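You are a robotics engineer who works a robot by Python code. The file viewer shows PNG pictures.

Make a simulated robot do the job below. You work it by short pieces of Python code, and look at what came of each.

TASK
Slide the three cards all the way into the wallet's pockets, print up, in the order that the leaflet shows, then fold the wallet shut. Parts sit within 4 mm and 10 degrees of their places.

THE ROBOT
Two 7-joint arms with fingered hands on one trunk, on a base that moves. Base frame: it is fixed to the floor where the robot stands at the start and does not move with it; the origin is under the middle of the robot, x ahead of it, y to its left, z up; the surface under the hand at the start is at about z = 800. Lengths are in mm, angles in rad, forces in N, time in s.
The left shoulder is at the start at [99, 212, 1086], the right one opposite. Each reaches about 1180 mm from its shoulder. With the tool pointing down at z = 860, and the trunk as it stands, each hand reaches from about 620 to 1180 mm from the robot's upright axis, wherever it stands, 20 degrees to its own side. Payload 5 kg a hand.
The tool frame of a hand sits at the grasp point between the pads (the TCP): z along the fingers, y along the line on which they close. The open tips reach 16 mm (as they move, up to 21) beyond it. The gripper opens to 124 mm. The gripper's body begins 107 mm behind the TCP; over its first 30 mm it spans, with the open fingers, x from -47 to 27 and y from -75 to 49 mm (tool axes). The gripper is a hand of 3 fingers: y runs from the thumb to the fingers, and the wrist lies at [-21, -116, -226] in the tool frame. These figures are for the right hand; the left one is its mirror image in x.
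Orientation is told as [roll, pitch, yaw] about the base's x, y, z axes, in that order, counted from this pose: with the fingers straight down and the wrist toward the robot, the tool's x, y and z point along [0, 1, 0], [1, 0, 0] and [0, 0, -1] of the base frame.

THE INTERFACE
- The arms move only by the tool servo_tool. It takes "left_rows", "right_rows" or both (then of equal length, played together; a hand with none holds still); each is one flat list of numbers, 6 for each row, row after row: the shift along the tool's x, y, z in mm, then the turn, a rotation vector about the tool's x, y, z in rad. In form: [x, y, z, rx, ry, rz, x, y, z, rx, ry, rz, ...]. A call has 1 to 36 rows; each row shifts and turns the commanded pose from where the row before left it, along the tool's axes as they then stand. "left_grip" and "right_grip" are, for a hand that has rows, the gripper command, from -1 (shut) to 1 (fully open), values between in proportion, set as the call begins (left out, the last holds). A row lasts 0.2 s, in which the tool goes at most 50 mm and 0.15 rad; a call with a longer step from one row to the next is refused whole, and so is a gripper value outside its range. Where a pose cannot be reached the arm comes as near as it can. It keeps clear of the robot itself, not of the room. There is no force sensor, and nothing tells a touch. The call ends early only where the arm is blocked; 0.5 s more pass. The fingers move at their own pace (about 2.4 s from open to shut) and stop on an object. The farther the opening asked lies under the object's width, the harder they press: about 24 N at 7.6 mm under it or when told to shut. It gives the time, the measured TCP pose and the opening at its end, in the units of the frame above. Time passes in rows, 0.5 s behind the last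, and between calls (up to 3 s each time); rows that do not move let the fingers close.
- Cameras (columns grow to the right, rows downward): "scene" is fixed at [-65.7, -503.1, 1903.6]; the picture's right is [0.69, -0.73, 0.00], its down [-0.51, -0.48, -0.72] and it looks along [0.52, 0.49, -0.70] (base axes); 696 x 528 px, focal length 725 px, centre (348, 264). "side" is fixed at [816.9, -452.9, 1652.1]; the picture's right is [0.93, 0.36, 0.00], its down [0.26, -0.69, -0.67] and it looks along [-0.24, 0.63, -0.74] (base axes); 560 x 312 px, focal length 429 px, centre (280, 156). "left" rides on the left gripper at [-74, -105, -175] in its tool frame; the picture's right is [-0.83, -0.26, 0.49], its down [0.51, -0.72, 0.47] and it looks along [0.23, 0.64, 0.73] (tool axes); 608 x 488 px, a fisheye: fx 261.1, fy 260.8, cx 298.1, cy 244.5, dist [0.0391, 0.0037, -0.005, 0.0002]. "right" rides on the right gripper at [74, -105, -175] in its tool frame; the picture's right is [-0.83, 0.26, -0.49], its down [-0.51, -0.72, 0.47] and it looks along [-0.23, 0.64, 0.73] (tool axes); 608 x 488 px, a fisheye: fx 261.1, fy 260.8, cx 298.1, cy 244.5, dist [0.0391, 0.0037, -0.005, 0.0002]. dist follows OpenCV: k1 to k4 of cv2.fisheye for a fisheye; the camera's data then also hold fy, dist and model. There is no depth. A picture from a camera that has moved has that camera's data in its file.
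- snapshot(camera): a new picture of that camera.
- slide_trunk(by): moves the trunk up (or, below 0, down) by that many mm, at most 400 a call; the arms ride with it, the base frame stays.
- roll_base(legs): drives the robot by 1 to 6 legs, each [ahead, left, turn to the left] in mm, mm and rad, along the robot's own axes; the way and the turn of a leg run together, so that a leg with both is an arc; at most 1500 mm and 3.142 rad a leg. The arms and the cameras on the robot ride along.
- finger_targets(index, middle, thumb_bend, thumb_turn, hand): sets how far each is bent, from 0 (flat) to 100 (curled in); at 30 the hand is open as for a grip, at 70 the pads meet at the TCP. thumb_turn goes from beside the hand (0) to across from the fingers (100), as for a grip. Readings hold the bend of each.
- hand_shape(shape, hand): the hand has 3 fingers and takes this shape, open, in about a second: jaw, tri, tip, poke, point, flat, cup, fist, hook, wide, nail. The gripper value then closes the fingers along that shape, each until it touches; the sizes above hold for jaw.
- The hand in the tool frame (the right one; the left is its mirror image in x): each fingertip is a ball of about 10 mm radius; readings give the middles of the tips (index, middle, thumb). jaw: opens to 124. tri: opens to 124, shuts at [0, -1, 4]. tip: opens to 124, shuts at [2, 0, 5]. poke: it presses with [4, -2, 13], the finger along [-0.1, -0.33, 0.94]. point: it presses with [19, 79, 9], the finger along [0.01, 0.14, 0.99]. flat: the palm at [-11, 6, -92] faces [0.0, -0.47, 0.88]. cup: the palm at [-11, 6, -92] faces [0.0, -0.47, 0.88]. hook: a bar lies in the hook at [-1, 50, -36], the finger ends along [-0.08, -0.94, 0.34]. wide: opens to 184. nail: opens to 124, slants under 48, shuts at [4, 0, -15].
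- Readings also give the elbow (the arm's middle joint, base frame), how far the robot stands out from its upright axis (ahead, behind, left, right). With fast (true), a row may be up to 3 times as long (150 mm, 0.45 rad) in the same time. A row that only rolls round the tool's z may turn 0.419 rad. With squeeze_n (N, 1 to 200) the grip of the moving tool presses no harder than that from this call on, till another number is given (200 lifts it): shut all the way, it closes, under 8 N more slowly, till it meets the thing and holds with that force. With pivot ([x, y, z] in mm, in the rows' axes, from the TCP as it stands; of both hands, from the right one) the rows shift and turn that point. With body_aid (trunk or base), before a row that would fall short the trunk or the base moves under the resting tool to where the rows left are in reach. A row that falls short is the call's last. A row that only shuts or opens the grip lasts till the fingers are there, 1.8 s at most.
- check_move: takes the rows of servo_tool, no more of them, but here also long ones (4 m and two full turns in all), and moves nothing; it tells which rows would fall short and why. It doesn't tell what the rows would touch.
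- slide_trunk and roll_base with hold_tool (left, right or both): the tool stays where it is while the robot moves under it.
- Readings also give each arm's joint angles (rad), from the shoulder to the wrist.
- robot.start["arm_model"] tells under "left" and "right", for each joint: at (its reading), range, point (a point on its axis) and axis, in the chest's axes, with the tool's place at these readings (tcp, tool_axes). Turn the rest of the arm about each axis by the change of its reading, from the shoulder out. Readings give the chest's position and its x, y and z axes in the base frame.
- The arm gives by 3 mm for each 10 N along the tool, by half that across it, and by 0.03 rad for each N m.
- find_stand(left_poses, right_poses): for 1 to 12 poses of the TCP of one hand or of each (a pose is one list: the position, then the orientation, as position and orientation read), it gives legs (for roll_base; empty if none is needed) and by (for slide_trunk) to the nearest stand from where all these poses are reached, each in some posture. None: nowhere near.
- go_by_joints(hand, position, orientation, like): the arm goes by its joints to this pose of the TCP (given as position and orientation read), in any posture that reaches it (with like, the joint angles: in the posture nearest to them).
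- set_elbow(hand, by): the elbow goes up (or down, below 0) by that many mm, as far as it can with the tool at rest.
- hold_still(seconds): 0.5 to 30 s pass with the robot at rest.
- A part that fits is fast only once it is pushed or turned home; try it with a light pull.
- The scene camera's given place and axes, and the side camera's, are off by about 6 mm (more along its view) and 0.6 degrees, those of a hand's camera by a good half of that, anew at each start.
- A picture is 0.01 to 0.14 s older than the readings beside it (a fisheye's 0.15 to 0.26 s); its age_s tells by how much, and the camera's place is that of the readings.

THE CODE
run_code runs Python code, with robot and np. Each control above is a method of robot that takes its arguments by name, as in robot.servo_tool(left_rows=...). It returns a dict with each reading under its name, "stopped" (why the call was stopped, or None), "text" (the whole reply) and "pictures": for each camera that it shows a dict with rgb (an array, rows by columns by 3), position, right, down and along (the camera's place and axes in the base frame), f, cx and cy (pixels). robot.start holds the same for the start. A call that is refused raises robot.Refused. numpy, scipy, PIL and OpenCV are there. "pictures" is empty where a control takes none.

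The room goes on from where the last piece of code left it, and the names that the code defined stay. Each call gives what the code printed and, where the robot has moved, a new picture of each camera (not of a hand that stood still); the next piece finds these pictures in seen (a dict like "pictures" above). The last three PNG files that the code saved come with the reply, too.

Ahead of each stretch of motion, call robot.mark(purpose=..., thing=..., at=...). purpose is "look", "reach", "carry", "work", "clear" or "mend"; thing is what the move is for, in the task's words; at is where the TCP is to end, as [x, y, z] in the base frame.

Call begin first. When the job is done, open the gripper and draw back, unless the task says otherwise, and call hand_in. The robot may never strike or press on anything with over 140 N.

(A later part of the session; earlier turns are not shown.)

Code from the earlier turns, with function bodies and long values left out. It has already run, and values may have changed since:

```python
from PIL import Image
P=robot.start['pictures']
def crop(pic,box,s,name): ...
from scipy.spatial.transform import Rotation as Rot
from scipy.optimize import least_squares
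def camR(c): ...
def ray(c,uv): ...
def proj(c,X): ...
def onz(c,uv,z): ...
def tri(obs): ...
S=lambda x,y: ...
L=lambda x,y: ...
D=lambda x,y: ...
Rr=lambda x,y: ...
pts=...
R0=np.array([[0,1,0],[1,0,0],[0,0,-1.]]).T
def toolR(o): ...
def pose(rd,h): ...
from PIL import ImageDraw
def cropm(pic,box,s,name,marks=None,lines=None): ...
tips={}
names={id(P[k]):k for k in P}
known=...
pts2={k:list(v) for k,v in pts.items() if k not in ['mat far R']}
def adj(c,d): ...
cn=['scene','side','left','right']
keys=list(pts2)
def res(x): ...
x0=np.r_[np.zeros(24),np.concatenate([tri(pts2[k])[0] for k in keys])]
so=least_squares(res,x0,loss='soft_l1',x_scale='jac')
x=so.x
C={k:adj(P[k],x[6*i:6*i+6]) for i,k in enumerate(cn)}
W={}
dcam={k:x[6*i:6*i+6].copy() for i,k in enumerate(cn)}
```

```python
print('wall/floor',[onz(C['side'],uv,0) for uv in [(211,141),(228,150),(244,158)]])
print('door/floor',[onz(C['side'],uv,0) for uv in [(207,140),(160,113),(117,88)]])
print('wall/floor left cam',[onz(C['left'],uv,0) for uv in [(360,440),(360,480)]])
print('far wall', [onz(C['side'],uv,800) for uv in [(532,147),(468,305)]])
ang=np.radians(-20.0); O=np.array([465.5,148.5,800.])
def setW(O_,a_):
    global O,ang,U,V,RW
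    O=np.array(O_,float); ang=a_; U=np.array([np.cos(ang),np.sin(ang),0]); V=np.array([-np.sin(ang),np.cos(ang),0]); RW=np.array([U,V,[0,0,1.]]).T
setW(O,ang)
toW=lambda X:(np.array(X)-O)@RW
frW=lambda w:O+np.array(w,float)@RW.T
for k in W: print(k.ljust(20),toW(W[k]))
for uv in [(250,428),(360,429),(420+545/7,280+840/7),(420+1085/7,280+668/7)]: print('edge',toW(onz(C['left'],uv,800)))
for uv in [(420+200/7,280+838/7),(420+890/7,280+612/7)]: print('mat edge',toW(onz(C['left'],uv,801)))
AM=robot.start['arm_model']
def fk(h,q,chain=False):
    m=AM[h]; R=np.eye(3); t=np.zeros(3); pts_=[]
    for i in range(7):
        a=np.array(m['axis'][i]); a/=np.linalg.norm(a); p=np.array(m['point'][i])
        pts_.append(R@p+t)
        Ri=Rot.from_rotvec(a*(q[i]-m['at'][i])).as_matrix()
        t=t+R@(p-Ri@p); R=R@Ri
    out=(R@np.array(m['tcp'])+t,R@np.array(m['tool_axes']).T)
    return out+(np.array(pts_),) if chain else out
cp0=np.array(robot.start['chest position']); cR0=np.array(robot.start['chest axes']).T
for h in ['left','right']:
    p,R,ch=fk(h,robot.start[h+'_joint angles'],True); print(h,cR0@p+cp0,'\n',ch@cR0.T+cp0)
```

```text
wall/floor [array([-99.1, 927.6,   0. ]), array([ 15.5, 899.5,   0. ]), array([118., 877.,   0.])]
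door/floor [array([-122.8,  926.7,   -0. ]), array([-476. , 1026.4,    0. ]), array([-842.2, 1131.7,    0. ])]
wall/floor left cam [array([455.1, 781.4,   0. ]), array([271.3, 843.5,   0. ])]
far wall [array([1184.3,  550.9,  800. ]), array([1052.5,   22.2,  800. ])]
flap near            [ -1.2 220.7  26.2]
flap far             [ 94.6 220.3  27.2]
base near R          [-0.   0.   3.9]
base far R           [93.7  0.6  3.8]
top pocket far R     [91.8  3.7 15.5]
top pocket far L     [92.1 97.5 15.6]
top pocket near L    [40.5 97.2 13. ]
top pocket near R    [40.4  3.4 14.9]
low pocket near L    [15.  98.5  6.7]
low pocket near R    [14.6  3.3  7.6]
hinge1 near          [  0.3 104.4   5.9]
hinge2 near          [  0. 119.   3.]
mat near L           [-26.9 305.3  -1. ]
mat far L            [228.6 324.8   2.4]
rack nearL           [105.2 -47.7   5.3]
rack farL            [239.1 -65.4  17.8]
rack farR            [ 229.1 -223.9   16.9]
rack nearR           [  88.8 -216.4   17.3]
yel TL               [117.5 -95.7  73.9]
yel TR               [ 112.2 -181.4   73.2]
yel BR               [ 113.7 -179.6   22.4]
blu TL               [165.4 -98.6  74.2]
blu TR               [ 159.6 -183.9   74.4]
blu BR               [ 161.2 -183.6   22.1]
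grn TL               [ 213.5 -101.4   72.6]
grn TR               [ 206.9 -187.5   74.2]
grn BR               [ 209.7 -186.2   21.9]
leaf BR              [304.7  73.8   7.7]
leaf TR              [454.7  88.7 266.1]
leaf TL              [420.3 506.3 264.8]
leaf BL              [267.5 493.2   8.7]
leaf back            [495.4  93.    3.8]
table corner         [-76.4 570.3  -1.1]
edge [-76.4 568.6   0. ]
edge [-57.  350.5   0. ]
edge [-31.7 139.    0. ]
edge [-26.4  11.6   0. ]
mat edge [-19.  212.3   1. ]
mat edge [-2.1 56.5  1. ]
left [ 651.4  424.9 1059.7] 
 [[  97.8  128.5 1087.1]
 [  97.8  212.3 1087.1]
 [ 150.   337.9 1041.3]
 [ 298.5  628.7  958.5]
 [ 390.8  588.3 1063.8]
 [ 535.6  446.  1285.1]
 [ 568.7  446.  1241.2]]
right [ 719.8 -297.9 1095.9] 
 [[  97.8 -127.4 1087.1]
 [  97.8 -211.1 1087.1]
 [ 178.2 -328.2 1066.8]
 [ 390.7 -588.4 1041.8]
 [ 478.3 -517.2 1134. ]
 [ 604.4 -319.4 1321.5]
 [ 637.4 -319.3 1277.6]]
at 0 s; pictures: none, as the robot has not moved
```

```python
np.set_printoptions(precision=2,suppress=True,linewidth=160)
Z=np.array([0,0,1.])
def mkR(z,y):
    z=np.array(z,float); z/=np.linalg.norm(z); y=np.array(y,float); y=y-z*(y@z); y/=np.linalg.norm(y); return np.array([np.cross(y,z),y,z]).T
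def rpy(R): return Rot.from_matrix(R@R0.T).as_euler('xyz')
def Rins(deg,yaw=0):
    t=np.radians(deg); Rz=Rot.from_euler('z',yaw,degrees=True).as_matrix()
    return Rz@mkR(U*np.cos(t)-Z*np.sin(t),-Z*np.cos(t)-U*np.sin(t))
nc=np.array([np.cos(np.radians(-24.2)),np.sin(np.radians(-24.2)),0])
Rpick=mkR(-Z,nc)
def chest(x,y,hd,dz=0):
    Rz=Rot.from_euler('z',hd).as_matrix(); return Rz@(cp0-np.array([1.6,-1.6,0]))+np.array([x,y,dz]),Rz@cR0
def ik(h,p,R,ch,q0,w=0.02):
    cp,cR=ch; pl=cR.T@(p-cp); Rl=cR.T@R; rg=np.array(AM[h]['range'])
    def f(q):
        a,B=fk(h,q); return np.r_[(a-pl)/100,Rot.from_matrix(B@Rl.T).as_rotvec()*3,w*(q-q0),0.1*np.maximum(0,0.35-(q-rg[:,0])),0.1*np.maximum(0,0.35-(rg[:,1]-q))]
    s=least_squares(f,np.clip(q0,rg[:,0]+1e-3,rg[:,1]-1e-3),bounds=(rg[:,0],rg[:,1]),max_nfev=40)
    q=s.x; a,B,c=fk(h,q,True)
    return q,np.linalg.norm(s.fun[:6])*100,c@cR.T+cp,np.minimum(q-rg[:,0],rg[:,1]-q).min()
def interp(p0,Ra,p1,Rb,n,rv=None):
    rv=Rot.from_matrix(Rb@Ra.T).as_rotvec() if rv is None else rv
    return [(p0+(p1-p0)*s,Rot.from_rotvec(rv*s).as_matrix()@Ra) for s in np.arange(1,n+1)/n]
qR0=np.array(robot.start['right_joint angles']); qL0=np.array(robot.start['left_joint angles'])
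pg=np.array([613.7,-59.2,870]); pi_=frW([-33,51,22])
def Rleft(el,az=0):
    # fingers point toward -v (turned by az), el degrees down, thumb toward the robot
    t=np.radians(el); Rz=Rot.from_euler('z',az,degrees=True).as_matrix()
    return Rz@mkR(-V*np.cos(t)-Z*np.sin(t),U)
for st in [(-250,0,0),(-250,150,0),(-250,250,-0.2),(-300,300,-0.26),(-200,300,-0.26),(-350,250,-0.26),(-300,350,-0.35)]:
    ch=chest(*st); print(st)
    q,e,c,m=ik('right',pg,Rpick,ch,qR0); print(' pick',q,round(e,1),c[3].round(),round(m,2))
    rv=Rot.from_matrix(Rins(20)@Rpick.T).as_rotvec()
    for sg in (0,1):
        r=rv if sg==0 else rv*(1-2*np.pi/np.linalg.norm(rv)); qq=q; mm=9; ee=0
        for p,R in interp(pg+[0,0,60],Rpick,pi_,Rins(20),8,r):
            qq,e,c,m=ik('right',p,R,ch,qq); mm=min(mm,m); ee=max(ee,e)
        print(' ins ',r,qq,round(ee,1),c[3].round(),round(mm,2))
    q,e,c,m=ik('left',frW([75,70,25]),Rleft(50),ch,qL0); print(' left',q,round(e,1),c[3].round(),round(m,2),'wall gap',round(872-c[3]@[.254,.967,0]))
```

```text
(-250, 0, 0)
 pick [ 2.01  0.49 -1.29  1.65 -2.38  1.71 -1.72] 0.0 [ 278. -406. 1013.] 0.29
 ins  [ 1.64 -0.67 -2.52] [ 2.22 -0.05 -1.76  1.66 -2.07  1.67  2.08] 0.0 [ 322. -148. 1090.] 0.3
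 ins  [-1.7   0.69  2.62] [ 2.97 -0.4  -2.57  1.98 -2.37  0.54 -3.  ] 140.5 [ 179.   -4. 1365.] 0.0
 left [ 1.27  0.54 -0.22  1.62  1.29 -1.42  0.28] 0.0 [122. 454. 777.] 0.58 wall gap 402
(-250, 150, 0)
 pick [ 1.85  0.7  -1.06  1.72 -2.44  1.68 -1.94] 0.0 [ 213. -345.  970.] 0.33
 ins  [ 1.64 -0.67 -2.52] [ 2.22  0.26 -1.76  1.96 -2.13  1.67  2.07] 0.0 [ 318. -149. 1088.] 0.3
 ins  [-1.7   0.69  2.62] [ 2.97 -0.35 -2.57  2.16 -2.3   0.79 -3.  ] 118.4 [ 187.  122. 1372.] 0.0
 left [ 1.32  0.41 -0.39  1.68  1.13 -1.35  0.47] 0.0 [156. 540. 766.] 0.66 wall gap 310
(-250, 250, -0.2)
 pick [ 1.83  0.54 -1.    1.58 -2.47  1.6  -2.14] 0.0 [ 155. -271.  952.] 0.39
 ins  [ 1.64 -0.67 -2.52] [ 2.12  0.25 -1.67  1.98 -2.24  1.67  1.88] 0.0 [ 247. -152. 1046.] 0.32
 ins  [-1.7   0.69  2.62] [ 2.97 -0.38 -2.57  2.16 -2.46  0.75 -3.  ] 116.6 [ 171.  149. 1369.] 0.0
 left [ 1.23  0.48 -0.31  1.79  1.03 -1.32  0.62] 0.0 [195. 593. 752.] 0.68 wall gap 249
(-300, 300, -0.26)
 pick [ 1.9   0.43 -1.02  1.34 -2.46  1.48 -2.28] 0.0 [ 112. -206.  970.] 0.4
 ins  [ 1.64 -0.67 -2.52] [ 1.99  0.27 -1.52  1.88 -2.34  1.68  1.64] 0.0 [ 161. -135.  991.] 0.31
 ins  [-1.7   0.69  2.62] [ 2.97 -0.33 -2.57  2.1  -2.53  0.69 -3.  ] 139.3 [ 115.  152. 1375.] 0.0
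 left [ 1.3   0.45 -0.32  1.66  0.99 -1.29  0.6 ] 0.0 [186. 596. 766.] 0.71 wall gap 249
(-200, 300, -0.26)
 pick [ 1.8   0.59 -0.98  1.68 -2.44  1.6  -2.17] 0.0 [ 152. -262.  945.] 0.4
 ins  [ 1.64 -0.67 -2.52] [ 2.14  0.3  -1.7   2.12 -2.24  1.68  1.92] 0.0 [ 262. -152. 1054.] 0.32
 ins  [-1.7   0.69  2.62] [ 2.97 -0.38 -2.57  2.25 -2.51  0.81 -3.  ] 104.3 [ 214.  175. 1368.] 0.0
 left [ 1.15  0.49 -0.3   1.95  0.94 -1.34  0.75] 0.0 [238. 629. 734.] 0.56 wall gap 204
(-350, 250, -0.26)
 pick [ 1.95  0.29 -1.06  1.15 -2.48  1.43 -2.28] 0.0 [ 103. -198.  988.] 0.38
 ins  [ 1.64 -0.67 -2.52] [ 1.95  0.13 -1.46  1.68 -2.39  1.68  1.55] 0.0 [ 132. -123.  972.] 0.31
 ins  [-1.7   0.69  2.62] [ 2.97 -0.36 -2.57  1.98 -2.56  0.57 -3.  ] 147.5 [  65.  116. 1371.] 0.0
 left [ 1.35  0.47 -0.27  1.52  1.07 -1.29  0.47] 0.0 [151. 555. 786.] 0.72 wall gap 297
(-300, 350, -0.35)
 pick [ 1.93  0.35 -1.04  1.22 -2.44  1.41 -2.37] 0.0 [  92. -161.  979.] 0.43
 ins  [ 1.64 -0.67 -2.52] [ 1.92  0.25 -1.44  1.86 -2.4   1.68  1.5 ] 0.0 [ 117. -115.  960.] 0.31
 ins  [-1.7   0.69  2.62] [ 2.97 -0.32 -2.57  2.08 -2.62  0.64 -3.  ] 140.6 [ 100.  163. 1375.] 0.0
 left [ 1.27  0.48 -0.29  1.69  0.95 -1.28  0.66] 0.0 [204. 617. 764.] 0.73 wall gap 223
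at 0 s; pictures: none, as the robot has not moved
```

```python
for st in [(-300,280,-0.26,0),(-300,280,-0.26,120),(-300,280,-0.26,250),(-350,330,-0.26,120),(-400,330,-0.26,0),(-400,380,-0.26,100)]:
    ch=chest(*st); print(st)
    q,e,c,m=ik('right',pg,Rpick,ch,qR0); print(' pick',q,round(e,1),c[3].round(),round(m,2))
    qq=q; mm=9; ee=0
    for p,R in interp(pg+[0,0,60],Rpick,pi_,Rins(22),8):
        qq,e,c,m=ik('right',p,R,ch,qq); mm=min(mm,m); ee=max(ee,e)
    print(' ins ',qq,round(ee,1),c[3].round(),round(mm,2))
    qq,e,c,m=ik('right',frW([10,51,15]),Rins(45),ch,qq); print(' push',qq,round(e,1),c[3].round(),round(m,2))
    q,e,c,m=ik('left',frW([75,70,25]),Rleft(50),ch,qL0); print(' left',q,round(e,1),c[3].round(),round(m,2),'wall gap',round(872-c[3]@[.254,.967,0]))
P7=lambda p,R:[float(v) for v in np.r_[p,rpy(R)]]
r=robot.find_stand(right_poses=[P7(pg,Rpick),P7(pi_,Rins(20)),P7(frW([20,51,15]),Rins(45))],left_poses=[P7(frW([75,70,25]),Rleft(50))])
print(r['text'] if isinstance(r,dict) else r)
```

```text
(-300, 280, -0.26, 0)
 pick [ 1.9   0.41 -1.03  1.34 -2.47  1.49 -2.25] 0.0 [ 118. -218.  970.] 0.39
 ins  [ 2.01  0.23 -1.53  1.84 -2.29  1.67  1.65] 0.0 [ 171. -138. 1000.] 0.31
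 push [ 2.03  0.2  -1.41  1.53 -1.89  1.66  1.39] 0.0 [ 178. -124. 1010.] 0.34
 left [ 1.29  0.47 -0.29  1.67  1.02 -1.3   0.58] 0.0 [182. 588. 766.] 0.71 wall gap 257
(-300, 280, -0.26, 120)
 pick [ 1.79  0.43 -1.12  1.31 -2.52  1.34 -2.19] 0.0 [ 101. -217. 1044.] 0.34
 ins  [ 1.77  0.22 -1.51  1.77 -2.54  1.63  1.58] 0.0 [ 138. -126. 1009.] 0.33
 push [ 1.77  0.17 -1.32  1.48 -2.14  1.66  1.3 ] 0.0 [ 151. -105. 1018.] 0.35
 left [ 1.16  0.44 -0.3   1.58  1.   -1.14  0.44] 0.0 [139. 587. 847.] 0.84 wall gap 269
(-300, 280, -0.26, 250)
 pick [ 1.74  0.41 -1.29  1.19 -2.55  1.12 -2.09] 0.0 [  95. -205. 1144.] 0.32
 ins  [ 1.81  0.18 -1.81  1.61 -2.54  1.37  1.76] 0.0 [ 148. -109. 1146.] 0.32
 push [ 1.8   0.15 -1.6   1.34 -2.08  1.36  1.34] 0.0 [ 154.  -97. 1147.] 0.56
 left [ 1.08  0.39 -0.32  1.4   1.03 -0.97  0.24] 0.0 [107. 569. 948.] 0.79 wall gap 294
(-350, 330, -0.26, 120)
 pick [ 1.82  0.36 -1.06  1.07 -2.51  1.23 -2.35] 0.0 [  72. -142. 1053.] 0.35
 ins  [ 1.75  0.27 -1.44  1.68 -2.54  1.55  1.45] 0.0 [  77.  -97. 1008.] 0.33
 push [ 1.78  0.18 -1.27  1.34 -2.15  1.63  1.16] 0.0 [ 102.  -60. 1023.] 0.38
 left [ 1.29  0.35 -0.36  1.39  0.98 -1.11  0.4 ] 0.0 [130. 583. 868.] 0.76 wall gap 275
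(-400, 330, -0.26, 0)
 pick [ 2.01  0.24 -1.05  0.83 -2.43  1.27 -2.47] 0.0 [  69.  -99. 1017.] 0.43
 ins  [ 1.82  0.2  -1.25  1.6  -2.48  1.68  1.29] 0.0 [ 55. -71. 922.] 0.32
 push [ 1.97  0.11 -1.25  1.2  -2.02  1.69  1.09] 0.0 [ 87. -37. 989.] 0.32
 left [ 1.49  0.35 -0.35  1.3   1.   -1.23  0.43] 0.0 [140. 563. 815.] 0.75 wall gap 292
(-400, 380, -0.26, 100)
 pick [ 1.92  0.26 -1.05  0.74 -2.44  1.11 -2.53] 0.1 [  57.  -54. 1076.] 0.42
 ins  [ 1.74  0.29 -1.32  1.58 -2.53  1.52  1.29] 0.0 [ 21. -56. 986.] 0.33
 push [ 1.8   0.16 -1.17  1.19 -2.18  1.63  0.99] 0.0 [  58.   -3. 1013.] 0.38
 left [ 1.43  0.26 -0.39  1.17  0.96 -1.08  0.35] 0.0 [122. 577. 887.] 0.66 wall gap 283
legs: []
by: 0.0
at 0 s; pictures: scene, side
```

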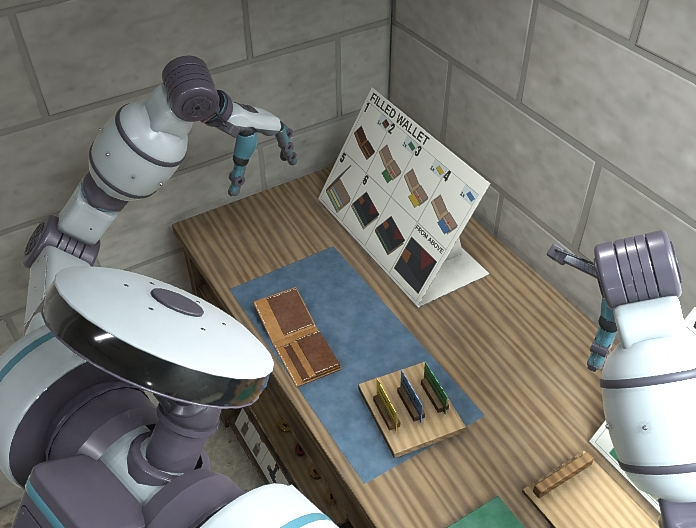

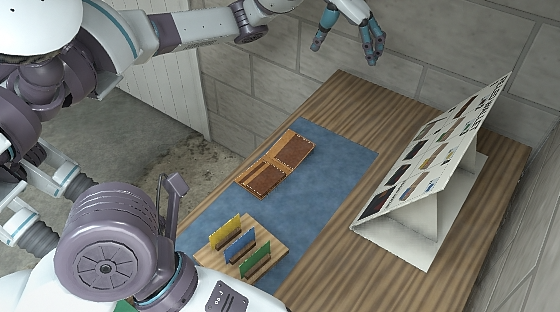

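```python
def rows_from(p,R,poses):
    rows=[]
    for p1,R1 in poses:
        rows+=list(R.T@(p1-p))+list(Rot.from_matrix(R.T@R1).as_rotvec()); p,R=p1,R1
    return [float(v) for v in rows]
pR,RR=pose(robot.start,'right'); pL,RL=pose(robot.start,'left')
path=interp(pR,RR,pg,Rpick,3)+[(pg+[0,0,60],Rpick)]+interp(pg+[0,0,60],Rpick,pi_+[0,0,40],Rins(22),10)+[(pi_,Rins(22)),(frW([15,51,15]),Rins(45))]
r=robot.check_move(right_rows=rows_from(pR,RR,path)); print(r['text'])
ch=chest(1.6,-1.6,0); qq=qR0
for p,R in path:
    qq,e,c,m=ik('right',p,R,ch,qq); print(qq,round(e,1),c[3].round(),c[5].round(),round(m,2))
```

```text
every row is in reach
right fingertips at the last pose, as now bent (base frame): [[449.0, 199.0, 761.0], [457.0, 223.0, 760.0], [546.0, 174.0, 864.0]]
[ 2.15  1.   -1.12  2.16 -1.99  1.72 -1.96] 0.0 [ 386. -595. 1087.] [ 568. -224. 1246.] 0.29
[ 2.33  0.88 -1.5   2.28 -2.05  1.71 -1.52] 0.0 [ 428. -556. 1131.] [ 533. -128. 1171.] 0.23
[ 2.45  0.63 -1.81  2.31 -2.04  1.69 -1.06] 0.1 [ 494. -466. 1179.] [ 499.  -31. 1095.] 0.21
[ 2.6   0.63 -1.81  2.29 -1.9   1.67 -1.09] 0.0 [ 476. -466. 1236.] [ 499.  -31. 1155.] 0.22
[ 2.62  0.57 -1.84  2.33 -1.86  1.67 -0.68] 0.1 [ 487. -440. 1250.] [ 475.  -10. 1145.] 0.19
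[ 2.63  0.5  -1.85  2.35 -1.83  1.67 -0.27] 0.1 [ 500. -408. 1258.] [ 450.   14. 1133.] 0.16
[ 2.63  0.41 -1.86  2.37 -1.79  1.67  0.14] 0.1 [ 515. -368. 1264.] [ 425.   41. 1121.] 0.14
[ 2.62  0.31 -1.85  2.37 -1.75  1.66  0.55] 0.1 [ 529. -322. 1267.] [ 401.   71. 1108.] 0.15
[ 2.6   0.2  -1.84  2.35 -1.72  1.66  0.94] 0.1 [ 540. -273. 1262.] [ 378.  104. 1096.] 0.16
[ 2.57  0.1  -1.83  2.31 -1.7   1.66  1.32] 0.0 [ 548. -224. 1253.] [ 358.  140. 1084.] 0.2
[ 2.55 -0.   -1.81  2.26 -1.69  1.66  1.68] 0.0 [ 551. -176. 1242.] [ 341.  176. 1074.] 0.25
[ 2.52 -0.09 -1.79  2.2  -1.7   1.67  2.01] 0.0 [ 550. -133. 1228.] [ 326.  213. 1066.] 0.31
[ 2.49 -0.17 -1.78  2.13 -1.71  1.68  2.33] 0.0 [ 546.  -95. 1213.] [ 314.  249. 1059.] 0.23
[ 2.47 -0.24 -1.77  2.06 -1.72  1.69  2.64] 0.1 [ 539.  -61. 1201.] [ 304.  284. 1054.] 0.16
[ 2.39 -0.26 -1.82  2.05 -1.8   1.7   2.65] 0.1 [ 546.  -56. 1162.] [ 304.  284. 1014.] 0.14
[ 2.27  0.   -1.69  2.   -1.66  1.53  2.35] 0.0 [ 576. -177. 1116.] [ 431.  238. 1056.] 0.4
at 0 s; pictures: scene, side
```

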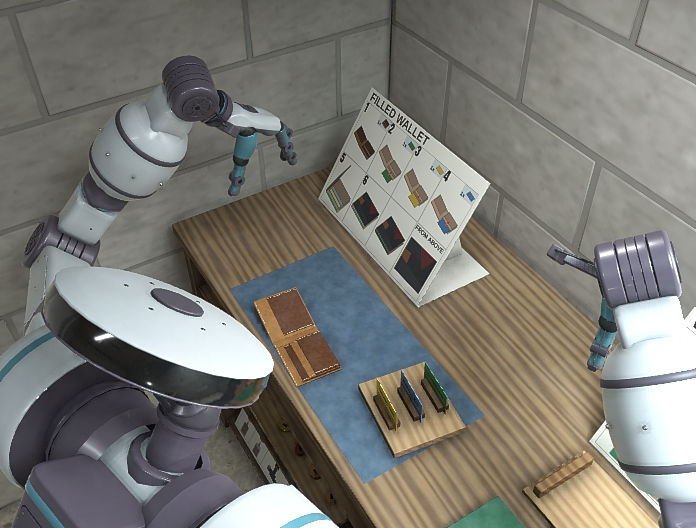

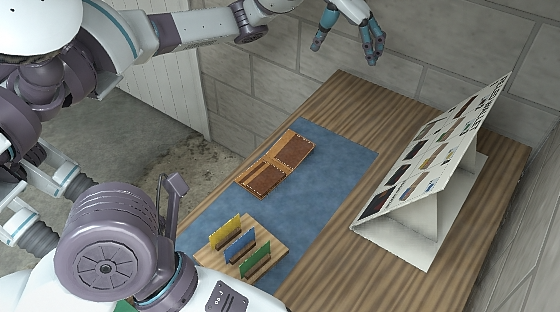

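```python
for st in [(-290,110,-0.2,0),(-290,110,-0.2,150),(-290,110,-0.1,150),(-330,120,-0.2,150),(-330,120,-0.26,150),(-330,120,-0.1,150)]:
    ch=chest(*st); print(st)
    q,e,c,m=ik('right',pg,Rpick,ch,qR0); print(' pick',q,round(e,1),c[3].round(),round(m,2))
    qq=q; mm=9; ee=0
    for p,R in interp(pg+[0,0,60],Rpick,pi_,Rins(22),8):
        qq,e,c,m=ik('right',p,R,ch,qq); mm=min(mm,m); ee=max(ee,e)
    print(' ins ',qq,round(ee,1),c[3].round(),round(mm,2))
    qq,e,c,m=ik('right',frW([10,51,15]),Rins(45),ch,qq); print(' push',qq,round(e,1),c[3].round(),round(m,2))
    q,e,c,m=ik('left',frW([75,70,25]),Rleft(50),ch,qL0); print(' left',q,round(e,1),c[3].round(),round(m,2),'wall gap',round(872-c[3]@[.254,.967,0]))
    q,e,c,m=ik('left',frW([47,40,35]),Rleft(70),ch,q); print(' left',q,round(e,1),c[3].round(),round(m,2),'wall gap',round(872-c[3]@[.254,.967,0]))
```

```text
(-290, 110, -0.2, 0)
 pick [ 1.91  0.3  -1.11  1.43 -2.52  1.63 -2.03] 0.0 [ 183. -315.  970.] 0.35
 ins  [ 2.11 -0.04 -1.64  1.66 -2.19  1.67  1.84] 0.0 [ 239. -153. 1041.] 0.31
 push [ 2.06 -0.03 -1.46  1.39 -1.88  1.66  1.54] 0.0 [ 236. -159. 1022.] 0.35
 left [ 1.2   0.6  -0.14  1.67  1.21 -1.36  0.4 ] 0.0 [140. 511. 772.] 0.64 wall gap 342
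 left [ 1.26  0.64 -0.29  1.88  0.95 -1.49  0.5 ] 0.0 [154. 523. 793.] 0.52 wall gap 327
(-290, 110, -0.2, 150)
 pick [ 1.84  0.33 -1.31  1.38 -2.54  1.41 -1.9 ] 0.0 [ 166. -322. 1081.] 0.32
 ins  [ 1.78 -0.04 -1.61  1.55 -2.53  1.64  1.74] 0.0 [ 199. -145. 1039.] 0.33
 push [ 1.77 -0.05 -1.39  1.31 -2.18  1.62  1.45] 0.0 [ 200. -141. 1042.] 0.35
 left [ 1.06  0.54 -0.16  1.54  1.19 -1.19  0.2 ] 0.0 [ 93. 498. 876.] 0.82 wall gap 367
 left [ 1.05  0.58 -0.28  1.79  0.84 -1.29  0.36] 0.0 [ 91. 509. 880.] 0.72 wall gap 357
(-290, 110, -0.1, 150)
 pick [ 1.81  0.47 -1.27  1.47 -2.54  1.44 -1.87] 0.0 [ 177. -334. 1078.] 0.32
 ins  [ 1.78  0.07 -1.59  1.62 -2.52  1.67  1.79] 0.0 [ 220. -150. 1040.] 0.32
 push [ 1.77  0.07 -1.37  1.39 -2.17  1.63  1.5 ] 0.0 [ 221. -152. 1041.] 0.38
 left [ 1.15  0.46 -0.26  1.48  1.17 -1.2   0.18] 0.0 [ 91. 491. 878.] 0.81 wall gap 374
 left [ 1.14  0.49 -0.39  1.73  0.82 -1.29  0.34] 0.0 [ 87. 502. 880.] 0.71 wall gap 365
(-330, 120, -0.2, 150)
 pick [ 1.85  0.28 -1.29  1.23 -2.54  1.35 -1.97] 0.0 [ 139. -289. 1086.] 0.33
 ins  [ 1.78 -0.05 -1.58  1.46 -2.53  1.59  1.67] 0.0 [ 160. -134. 1043.] 0.33
 push [ 1.8  -0.08 -1.39  1.18 -2.16  1.58  1.36] 0.0 [ 167. -120. 1057.] 0.32
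 left [ 1.15  0.51 -0.19  1.41  1.19 -1.19  0.15] 0.0 [ 87. 485. 888.] 0.82 wall gap 381
 left [ 1.14  0.54 -0.31  1.67  0.84 -1.27  0.32] 0.0 [ 80. 498. 890.] 0.73 wall gap 370
(-330, 120, -0.26, 150)
 pick [ 1.86  0.19 -1.3   1.17 -2.53  1.33 -1.99] 0.0 [ 132. -279. 1088.] 0.33
 ins  [ 1.78 -0.12 -1.59  1.42 -2.53  1.57  1.64] 0.0 [ 148. -129. 1044.] 0.28
 push [ 1.83 -0.16 -1.44  1.12 -2.12  1.54  1.35] 0.0 [ 159. -113. 1070.] 0.24
 left [ 1.09  0.56 -0.12  1.45  1.2  -1.19  0.16] 0.0 [ 88. 488. 887.] 0.82 wall gap 378
 left [ 1.08  0.59 -0.24  1.71  0.85 -1.27  0.34] 0.0 [ 82. 502. 890.] 0.74 wall gap 366
(-330, 120, -0.1, 150)
 pick [ 1.83  0.42 -1.25  1.32 -2.54  1.38 -1.94] 0.0 [ 150. -303. 1082.] 0.32
 ins  [ 1.78  0.07 -1.55  1.53 -2.53  1.62  1.71] 0.0 [ 180. -140. 1040.] 0.33
 push [ 1.78  0.05 -1.34  1.28 -2.18  1.61  1.4 ] 0.0 [ 184. -131. 1046.] 0.4
 left [ 1.24  0.41 -0.28  1.35  1.16 -1.19  0.13] 0.0 [ 84. 477. 893.] 0.81 wall gap 390
 left [ 1.22  0.45 -0.41  1.61  0.82 -1.28  0.3 ] 0.0 [ 75. 490. 892.] 0.73 wall gap 379
at 0 s; pictures: none, as the robot has not moved
```

```python
robot.mark(purpose='reach',thing='the green card',at=[613,-59,870])
r=robot.roll_base(legs=[[-316,114,-0.1]])
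print(r['text'])
last=r
```

```text
time_s: 2.4
left_position: [388.5, 483.0, 1057.3]
left_orientation: [-0.001, -0.001, -0.097]
left_width: 123.7
left_shape: jaw
left_bend: [30.0, 30.0, 30.0, 97.0]
left_fingertips: [[-9.5, 70.9, 4.0], [16.5, 70.5, 5.4], [-0.2, -72.1, 2.2]]
left_joint angles: [1.482, 1.065, -0.138, 2.065, 1.164, -1.874, 0.518]
left_elbow: [56.7, 721.8, 958.3]
right_position: [386.9, -242.5, 1094.3]
right_orientation: [0.0, 0.002, -0.097]
right_width: 123.7
right_shape: jaw
right_bend: [30.0, 30.0, 30.0, 97.0]
right_fingertips: [[9.3, 71.1, 4.3], [-16.4, 71.8, 5.6], [0.7, -72.8, 1.7]]
right_joint angles: [1.955, 0.955, -0.693, 1.972, -1.979, 1.82, -2.395]
right_elbow: [31.4, -499.3, 1040.4]
trunk travel left (down, up): [-275.0, 289.0]
robot x, y, heading: [-302.0, 126.1, -0.095]
stands out: [818.0, 296.0, 723.0, 686.0]
chest position: [-219.9, 117.2, 1097.8]
chest axes: [[0.8027, -0.0788, -0.5912], [0.098, 0.9952, 0.0003], [0.5883, -0.0582, 0.8065]]
at 2 s; pictures: scene, right, left, side
```

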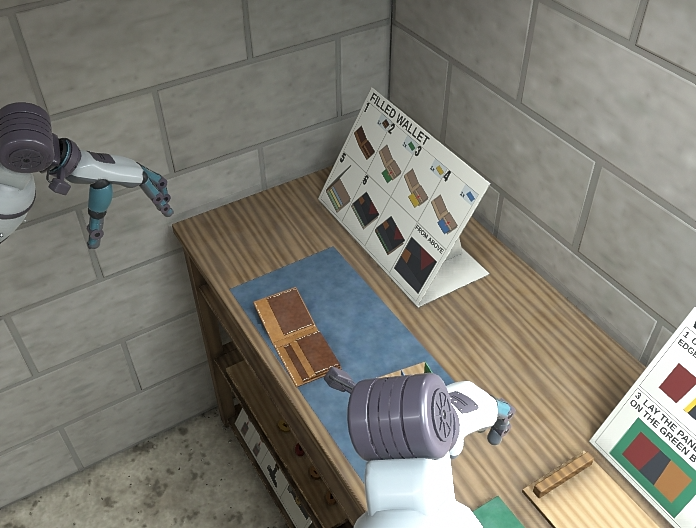

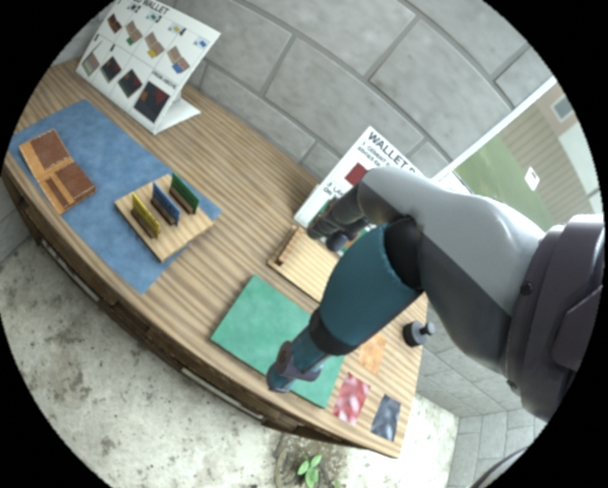

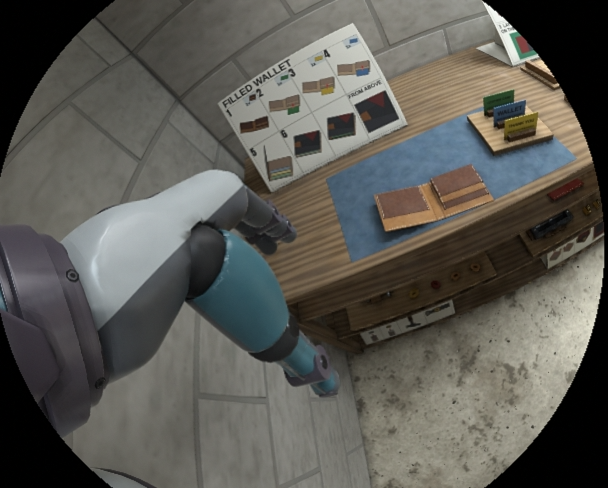

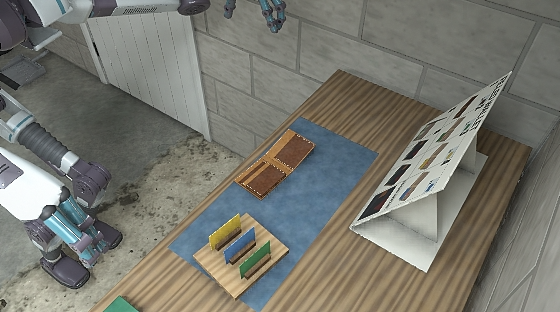

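```python
P1=dict(seen)
def A(c,k): return adj(c,dcam[k])
ks=[k for k in W if not k.startswith('leaf') and 'rack nearL' not in k]
cropm(P1['left'],(365,80,565,240),6,'a.png',proj(A(P1['left'],'left'),[W[k] for k in ks]))
cropm(P1['right'],(10,110,230,280),5,'b.png',proj(A(P1['right'],'right'),[W[k] for k in ks]))
cropm(P1['left'],(220,20,420,200),6,'c.png',proj(A(P1['left'],'left'),[W[k] for k in W if k.startswith('leaf')]))
```

```text
at 2 s; pictures: a.png, b.png, c.png
```

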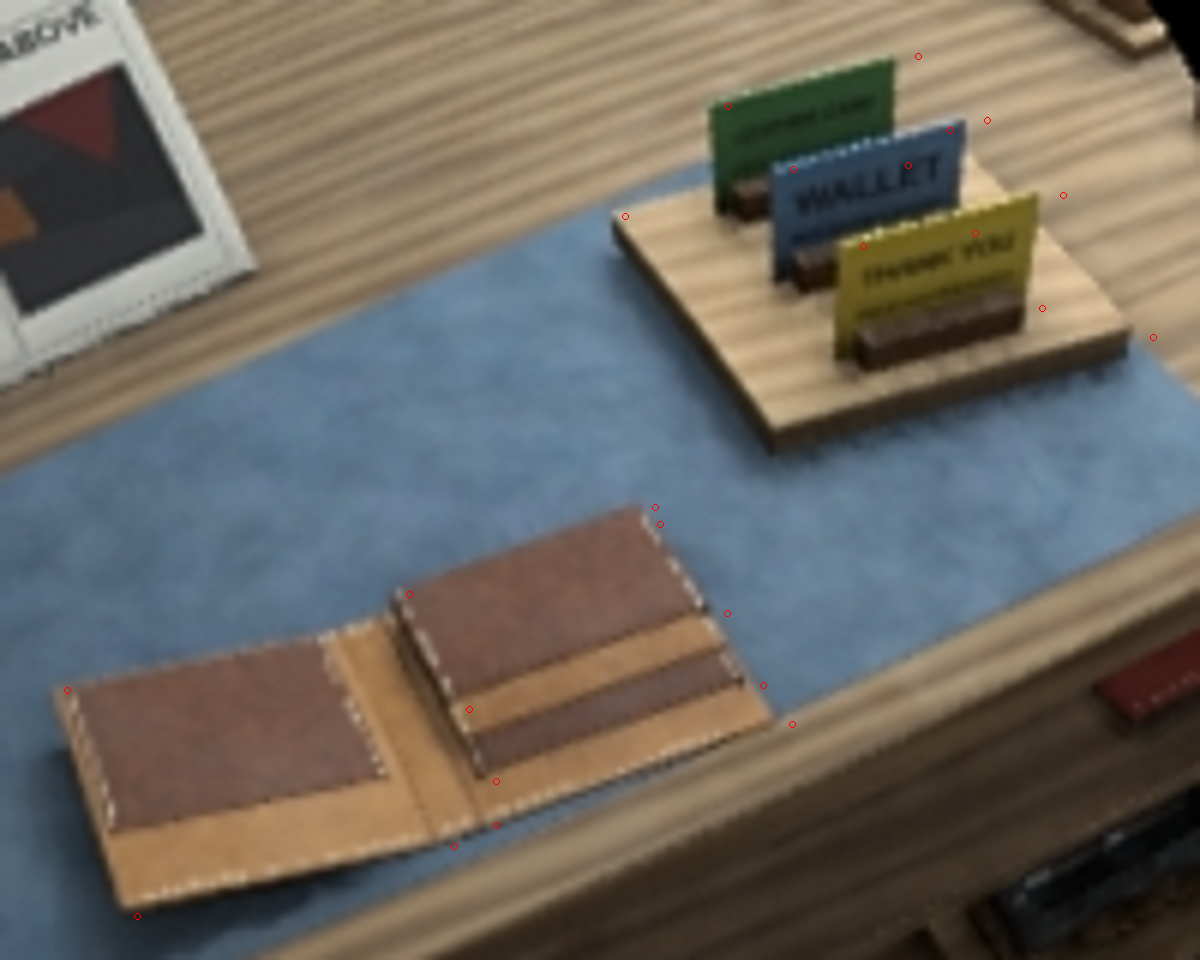

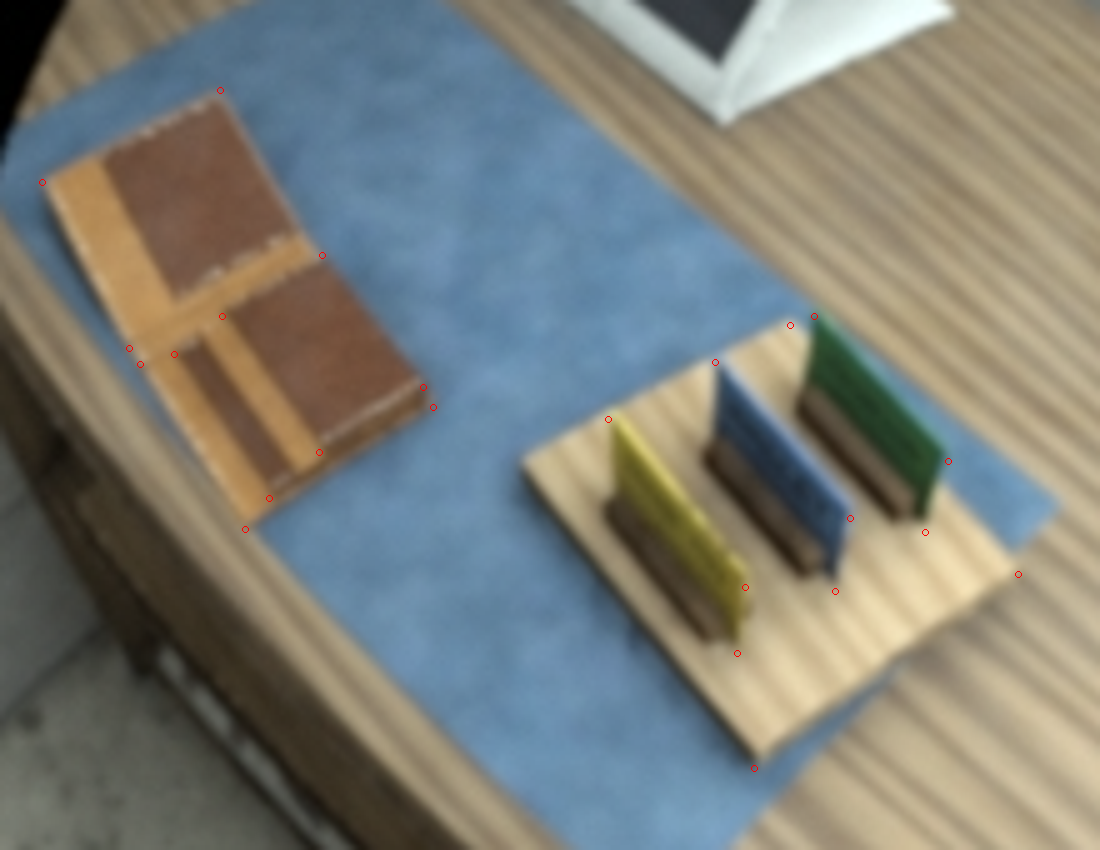

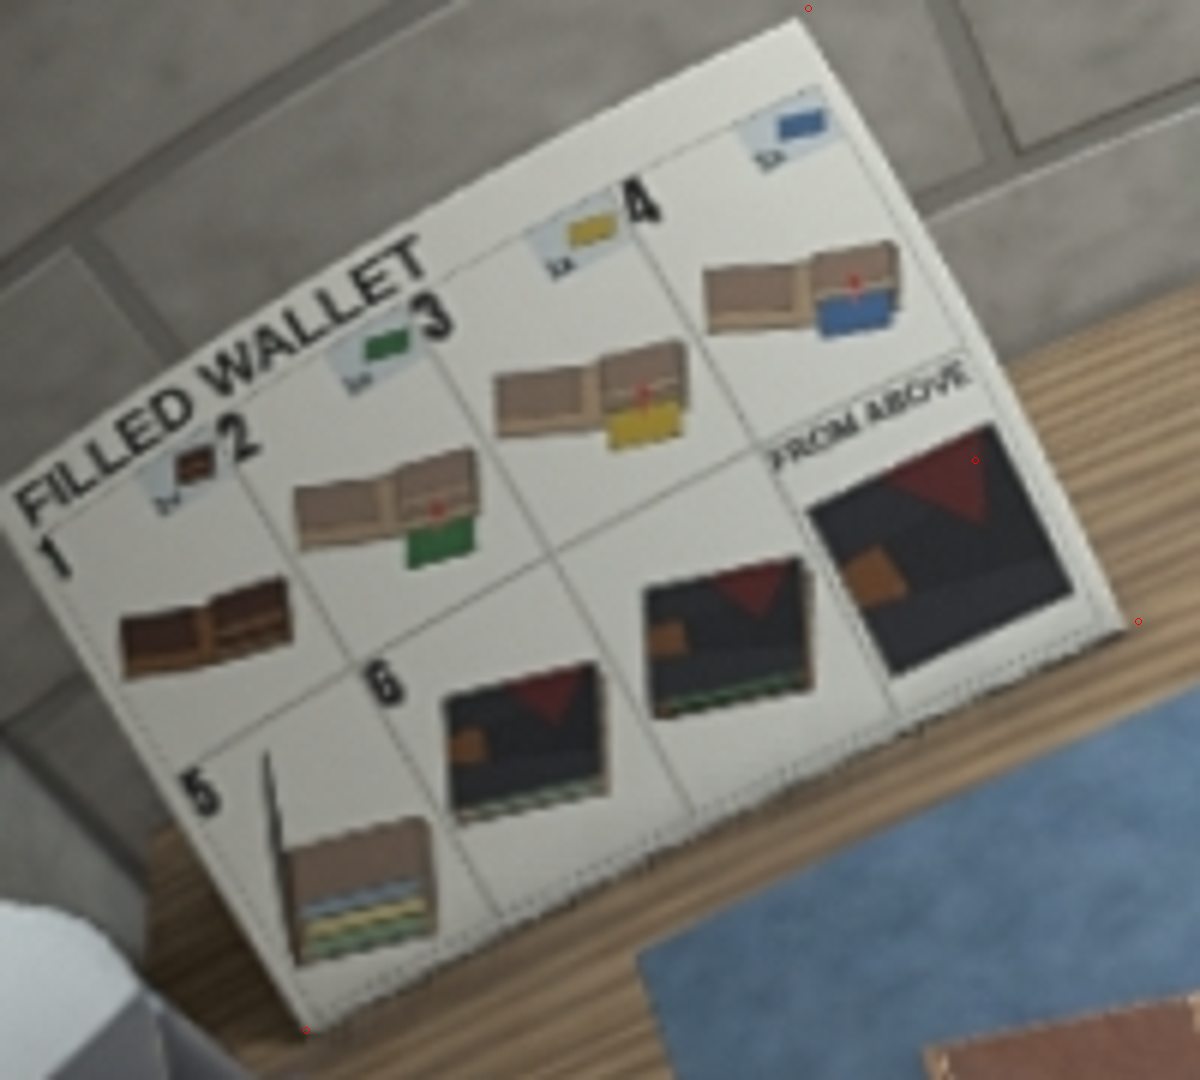

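```python
OBS=[]  # (pic, cam, epoch, uv, point)
for k,o in pts2.items():
    for c,uv in o:
        n=names[id(c)]
        if (k,n) in [('leaf TL','right'),('rack nearL','side'),('rack nearL','right'),('yel TR','right')]: continue
        OBS.append((c,n,0,np.array(uv,float),k))
KN=[(P[k],k,0,np.array(uv),X) for k,uv,X in known]
def add(pic,cam,box,s,d):
    for k,(x,y) in d.items(): OBS.append((pic,cam,1,np.array([box[0]+x/s,box[1]+y/s]),k))
add(P1['left'],'left',(365,80),6,{'flap near':(121,910),'flap far':(52,688),'base near R':(776,717),'top pocket far R':(641,503),'top pocket far L':(395,590),'top pocket near L':(452,701),'top pocket near R':(707,607),'low pocket near L':(480,772),'low pocket near R':(745,678),'hinge1 near':(478,820),'hinge2 near':(434,838),'grn TL':(709,103),'grn TR':(895,56),'blu TL':(771,166),'blu TR':(966,119),'yel TL':(837,240),'yel TR':(1039,192),'rack farL':(611,212),'rack nearL':(772,429),'rack nearR':(1131,325)})
add(P1['left'],'left',(220,20),6,{'leaf TR':(797,15),'leaf BR':(1130,627),'leaf BL':(305,1038),'mat far L':(637,957)})
add(P1['right'],'right',(10,110),5,{'flap near':(45,187),'flap far':(219,93),'base near R':(250,524),'top pocket far R':(423,381),'top pocket near R':(320,447),'top pocket near L':(226,314),'grn TL':(814,311),'grn TR':(947,450),'blu TL':(717,358),'blu TR':(849,507),'yel TL':(613,413),'rack nearL':(521,460),'rack nearR':(757,757),'rack farR':(1016,566),'rack farL':(791,317),'leaf BR':(723,125),'leaf back':(955,12)})
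tl=np.array(last['left_fingertips'])@pose(last,'left')[1].T+pose(last,'left')[0]
cropm(P1['scene'],(70,160,190,260),8,'a.png',proj(C['scene'],tl))
def ep(c,e):
    Rz=Rot.from_rotvec(e[3:]).as_matrix(); c2=dict(c); c2['position']=Rz@np.array(c['position'])+e[:3]
    for k in('right','down','along'): c2[k]=Rz@np.array(c[k])
    return c2
def BA(verbose=True):
    global dcam,E0,W,C
    keys=sorted({o[4] for o in OBS},key=lambda k:k); ki={k:i for i,k in enumerate(keys)}
    grp={}
    for o in OBS: grp.setdefault((id(o[0]),o[1],o[2]),[]).append(o)
    G=[(v[0][0],v[0][1],v[0][2],np.array([o[3] for o in v]),np.array([ki[o[4]] for o in v])) for v in grp.values()]
    hp=[g for g in G if g[1] in('left','right') and g[2]==1]
    nP=len(keys)
    def cam(x,c,n,e):
        c=adj(c,x[6*cn.index(n):6*cn.index(n)+6]); return ep(c,x[24:30]) if e==0 else c
    def res(x):
        r=[]
        for i in range(4):
            s=1 if i<2 else .55
            r+=[x[6*i:6*i+3]/(np.array([4,4,8])*s),x[6*i+3:6*i+6]/(0.008*s)]
        r+=[x[24:30]/np.array([10,10,1.5,.001,.001,.02])]
        X=x[30:30+3*nP].reshape(-1,3)
        for c,n,e,uv,ix in G: r.append(((proj(cam(x,c,n,e),X[ix])-uv)/0.5).ravel())
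        for c,n,e,uv,Xk in KN:
            cc=adj(c,x[6*cn.index(n):6*cn.index(n)+6])
            if e==1 and n in('scene','side'): cc=ep(cc,x[24:30])
            r.append((proj(cc,Xk)[0]-uv)/(1.0 if n in('scene','side') else 2))
        return np.concatenate(r)
    for k in keys:
        if k not in W: W[k]=tri([(o[0],o[3]) for o in OBS if o[4]==k])[0]
    x0=np.r_[np.concatenate([dcam[k] for k in cn]),E0,np.concatenate([W[k] for k in keys])]
    so=least_squares(res,x0,loss='soft_l1',x_scale='jac',max_nfev=40); x=so.x
    dcam={k:x[6*i:6*i+6].copy() for i,k in enumerate(cn)}; E0=x[24:30].copy()
    for k in keys: W[k]=x[30+3*ki[k]:33+3*ki[k]].copy()
    C={k:ep(adj(P[k],dcam[k]),E0) for k in cn}
    for k in cn: print(k,dcam[k][:3],np.degrees(dcam[k][3:]))
    print('drift',E0[:3],np.degrees(E0[3:]))
    for c,n,e,uv,ix in G:
        d=proj(cam(x,c,n,e),np.array([W[keys[i]] for i in ix]))-uv; print(n,e,'rms',np.sqrt((d**2).mean()).round(2),[(keys[i],dd.round(1).tolist()) for i,dd in zip(ix,d) if np.abs(dd).max()>1.2])
E0=np.zeros(6); BA()
def A(c,k):
    c2=adj(c,dcam[k]); return ep(c2,E0) if k in('scene','side') else c2
for k in W: print(k.ljust(20),W[k],toW(W[k]))
```

```text
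scene [ 0.42 -9.6  -1.35] [ 0.48 -0.6  -0.2 ]
side [ 2.75  0.12 -8.23] [-0.06  0.13  0.1 ]
left [-0.84  1.4   0.1 ] [ 0.21 -0.15  0.02]
right [-2.35  1.62 -5.28] [ 0.12 -0.18  0.07]
drift [ 5.89 -0.32 -1.4 ] [-0.02  0.08  0.13]
scene 0 rms 0.28 []
left 0 rms 0.32 []
side 0 rms 0.4 [('leaf BR', [0.2, 1.5])]
right 0 rms 0.45 [('leaf BR', [-0.1, 1.5])]
left 1 rms 0.3 []
right 1 rms 0.34 []
flap near            [546.28 357.92 822.98] [  4.28 224.42  22.98]
flap far             [636.24 325.08 824.18] [100.05 224.33  24.18]
base near R          [472.45 149.67 801.11] [6.13 3.47 1.11]
base far R           [561.25 118.53 800.94] [100.23   4.59   0.94]
top pocket far R     [559.83 122.19 813.15] [97.64  7.54 13.15]
top pocket far L     [592.23 210.14 813.02] [ 98.01 101.27  13.02]
top pocket near L    [543.72 227.35 810.38] [ 46.54 100.84  10.38]
top pocket near R    [511.68 139.68 812.36] [46.41  7.51 12.36]
low pocket near L    [520.14 237.22 804.62] [ 21.   102.06   4.62]
low pocket near R    [487.41 148.04 805.06] [20.75  7.06  5.06]
hinge1 near          [508.37 248.22 802.94] [  6.18 108.37   2.94]
hinge2 near          [513.29 261.76 800.49] [  6.17 122.77   0.49]
mat near L           [550.78 445.95 796.23] [-21.6  308.68  -3.77]
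mat far L            [798.05 378.12 798.39] [233.96 329.51  -1.61]
rack nearL           [548.27  62.32 815.18] [107.25 -52.67  15.18]
rack farL            [676.28   6.08 816.04] [246.78 -61.74  16.04]
rack farR            [ 613.13 -139.09  813.72] [ 237.09 -219.76   13.72]
rack nearR           [483.66 -84.25 814.64] [  96.67 -212.5    14.64]
yel TL               [551.7   19.69 871.07] [125.06 -91.56  71.07]
yel TR               [517.52 -57.52 870.52] [ 119.34 -175.8    70.52]
yel BR               [519.55 -57.67 818.91] [ 121.3  -175.25   18.91]
blu TL               [595.85   0.82 871.22] [173.   -94.19  71.22]
blu TR               [561.27 -77.1  871.14] [ 167.15 -179.24   71.14]
blu BR               [562.94 -77.7  818.99] [ 168.93 -179.23   18.99]
grn TL               [640.04 -18.45 870.05] [221.11 -97.19  70.05]
grn TR               [604.95 -96.77 871.13] [ 214.92 -182.78   71.13]
grn BR               [607.67 -96.81 818.96] [ 217.5  -181.89   18.96]
leaf BR              [785.36 114.6  802.6 ] [312.16  77.54   2.6 ]
leaf TR              [ 931.23   77.86 1063.75] [461.8   92.91 263.75]
leaf TL              [1038.64  482.78 1063.07] [424.24 510.14 263.07]
leaf BL              [894.53 524.79 801.26] [274.46 500.33   1.26]
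leaf back            [970.65  67.89 801.69] [502.26  97.02   1.69]
table corner         [594.11 712.15 795.84] [-71.93 573.65  -4.16]
at 2 s; pictures: a.png
```

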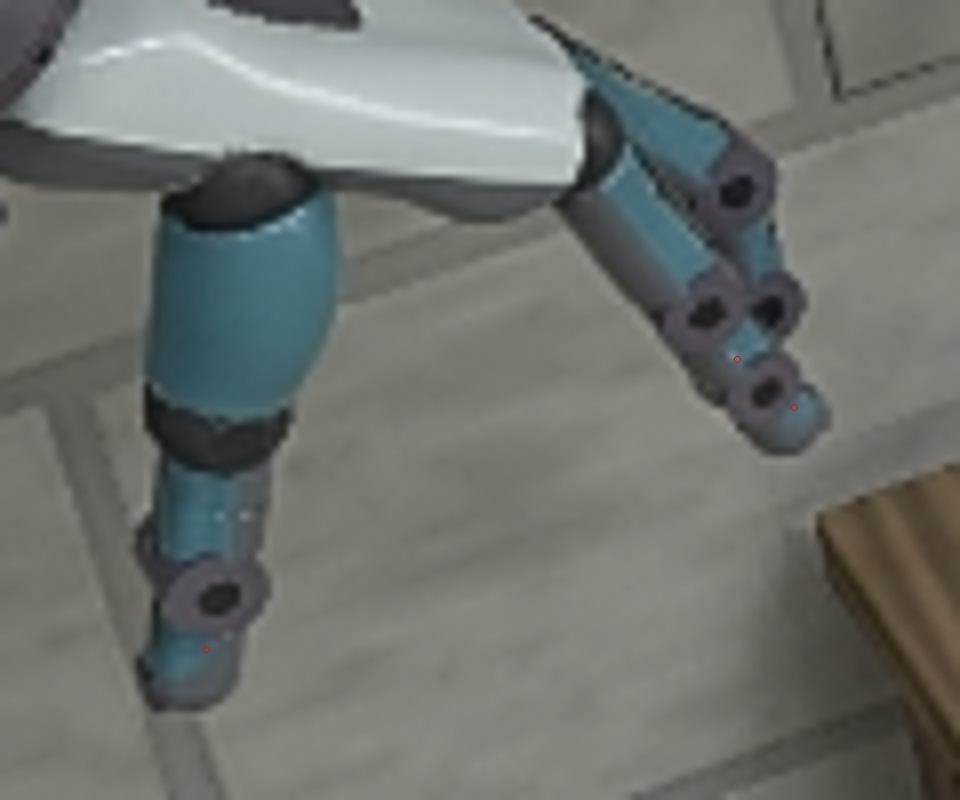

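```python
setW([472.45,149.67,800.],np.radians(-20.0))
CMD={h:pose(last,h) for h in('left','right')}
def spline_path(start,wps,vmax=45,wmax=0.135,nmin=1,ease=True):
    """flowing path through waypoints [(p,R)], sampled into rows"""
    from scipy.interpolate import PchipInterpolator
    from scipy.spatial.transform import RotationSpline,Slerp
    ps=np.array([start[0]]+[w[0] for w in wps]); Rs=Rot.from_matrix([start[1]]+[w[1] for w in wps])
    d=np.maximum(np.linalg.norm(np.diff(ps,axis=0),axis=1)/vmax,(Rs[:-1].inv()*Rs[1:]).magnitude()/wmax); d=np.maximum(d,1e-3)
    t=np.r_[0,np.cumsum(d)]; fp=PchipInterpolator(t,ps) if len(wps)>1 else (lambda s:ps[0]+np.outer(s/t[-1],ps[1]-ps[0])); fr=Slerp(t,Rs)
    tt=np.linspace(0,t[-1],400); pp=fp(tt); rr=fr(tt)
    dd=np.maximum(np.linalg.norm(np.diff(pp,axis=0),axis=1)/vmax,(rr[:-1].inv()*rr[1:]).magnitude()/wmax)+1e-9; s=np.r_[0,np.cumsum(dd)]
    n=max(nmin,1)
    while True:
        w=np.ones(n)
        if ease and n>=4: w[0]=w[-1]=0.45; 
        if ease and n>=7: w[0]=w[-1]=0.3; w[1]=w[-2]=0.7
        if w.sum()>=s[-1]: break
        n+=1
    ti=np.clip(np.interp(np.cumsum(w)/w.sum()*s[-1],s,tt),0,t[-1])
    return list(zip(fp(ti),fr(ti).as_matrix()))
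def build(left=None,right=None,**kw):
    paths={}
    for h,w in(('left',left),('right',right)):
        if w is not None: paths[h]=spline_path(CMD[h],w,**kw)
    n=max(len(p) for p in paths.values())
    for h,w in(('left',left),('right',right)):
        if w is not None and len(paths[h])<n: paths[h]=spline_path(CMD[h],w,**{**kw,'nmin':n})
    return paths
def report(r,hs=('left','right')):
    for h in hs:
        p,R=pose(r,h); e=Rot.from_matrix(R@CMD[h][1].T).as_rotvec()
        print(h,'W',toW(p),'err',(p-CMD[h][0])@RW,'rot err',np.degrees(e@RW),'w',r[h+'_width'],'q',np.array(r[h+'_joint angles']))
    if r['stopped']: print('STOPPED',r['stopped'])
def play(paths,check=False,**kw):
    global last
    n=len(next(iter(paths.values())))
    if check:
        a={h+'_rows':rows_from(*CMD[h],p) for h,p in paths.items()}; print(n,robot.check_move(**a)['text']); return
    for i in range(0,n,36):
        a={h+'_rows':rows_from(*CMD[h],p[i:i+36]) for h,p in paths.items()}
        r=robot.servo_tool(**a,**kw); last=r
        for h,p in paths.items(): CMD[h]=p[i:i+36][-1]
        if r['stopped']: print(r['text']); break
    report(r,paths.keys()); return r
def go(left=None,right=None,check=False,vmax=45,wmax=0.135,nmin=1,ease=True,**kw):
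    return play(build(left,right,vmax=vmax,wmax=wmax,nmin=nmin,ease=ease),check,**kw)
def Rfw(yaw,pitch):
    # wallet-frame yaw of thumb->fingers, fingers pitched forward from straight down
    f=U*np.cos(np.radians(yaw))+V*np.sin(np.radians(yaw)); t=np.radians(pitch)
    return mkR(-Z*np.cos(t)+f*np.sin(t),f)
gw=lambda w:float(-1+2*w/124)
robot.mark(purpose='reach',thing='the wallet',at=[float(v) for v in frW([80,62,28])])
last=robot.hand_shape(shape='poke',hand='left'); print(last['text'])
gc=(W['grn TL']+W['grn TR'])/2
Rlook=Rfw(-30,38); plook=frW([88,62,55])
print('cam',toW(plook+Rlook@np.array([-74,-105,-175])),'wrist',toW(plook+Rlook@np.array([21,-116,-226])))
wl=[(frW([0,170,150]),Rfw(-10,22)),(plook,Rlook)]
wr=[(gc+[-60,-40,110],Rpick),(gc+[0,0,45],Rpick)]
go(left=wl,right=wr,check=True)
```

```text
time_s: 4.0
left_position: [386.4, 484.9, 1059.4]
left_orientation: [-0.001, -0.002, -0.097]
left_width: 0.0
left_shape: poke
left_bend: [70.0, 90.0, 100.0, 94.0]
left_fingertips: [[-3.9, 4.0, 5.2], [13.5, -3.7, -50.9], [-14.6, -2.2, -44.4]]
left_joint angles: [1.482, 1.066, -0.136, 2.065, 1.164, -1.874, 0.518]
left_elbow: [54.9, 722.7, 958.1]
right_position: [384.5, -241.5, 1095.6]
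right_orientation: [0.0, 0.0, -0.097]
right_width: 123.7
right_shape: jaw
right_bend: [30.0, 30.0, 30.0, 97.0]
right_fingertips: [[9.3, 71.1, 4.3], [-16.4, 71.8, 5.6], [0.7, -72.8, 1.7]]
right_joint angles: [1.955, 0.955, -0.693, 1.972, -1.977, 1.82, -2.395]
right_elbow: [31.4, -499.3, 1040.4]
trunk travel left (down, up): [-275.0, 289.0]
robot x, y, heading: [-302.0, 126.1, -0.095]
stands out: [817.0, 297.0, 724.0, 685.0]
chest position: [-221.9, 118.7, 1097.7]
chest axes: [[0.8035, -0.0791, -0.59], [0.0979, 0.9952, 0.0], [0.5872, -0.0578, 0.8074]]
cam [-113.96   93.16  128.26] wrist [-101.16  195.46  161.67]
12 every row is in reach
left fingertips at the last pose, as now bent (base frame): [[576.0, 172.0, 854.0], [562.0, 214.0, 894.0], [545.0, 193.0, 889.0]]
right fingertips at the last pose, as now bent (base frame): [[689.0, -78.0, 913.0], [680.0, -101.0, 912.0], [555.0, -27.0, 915.0]]
at 4 s; pictures: scene, left, side
```

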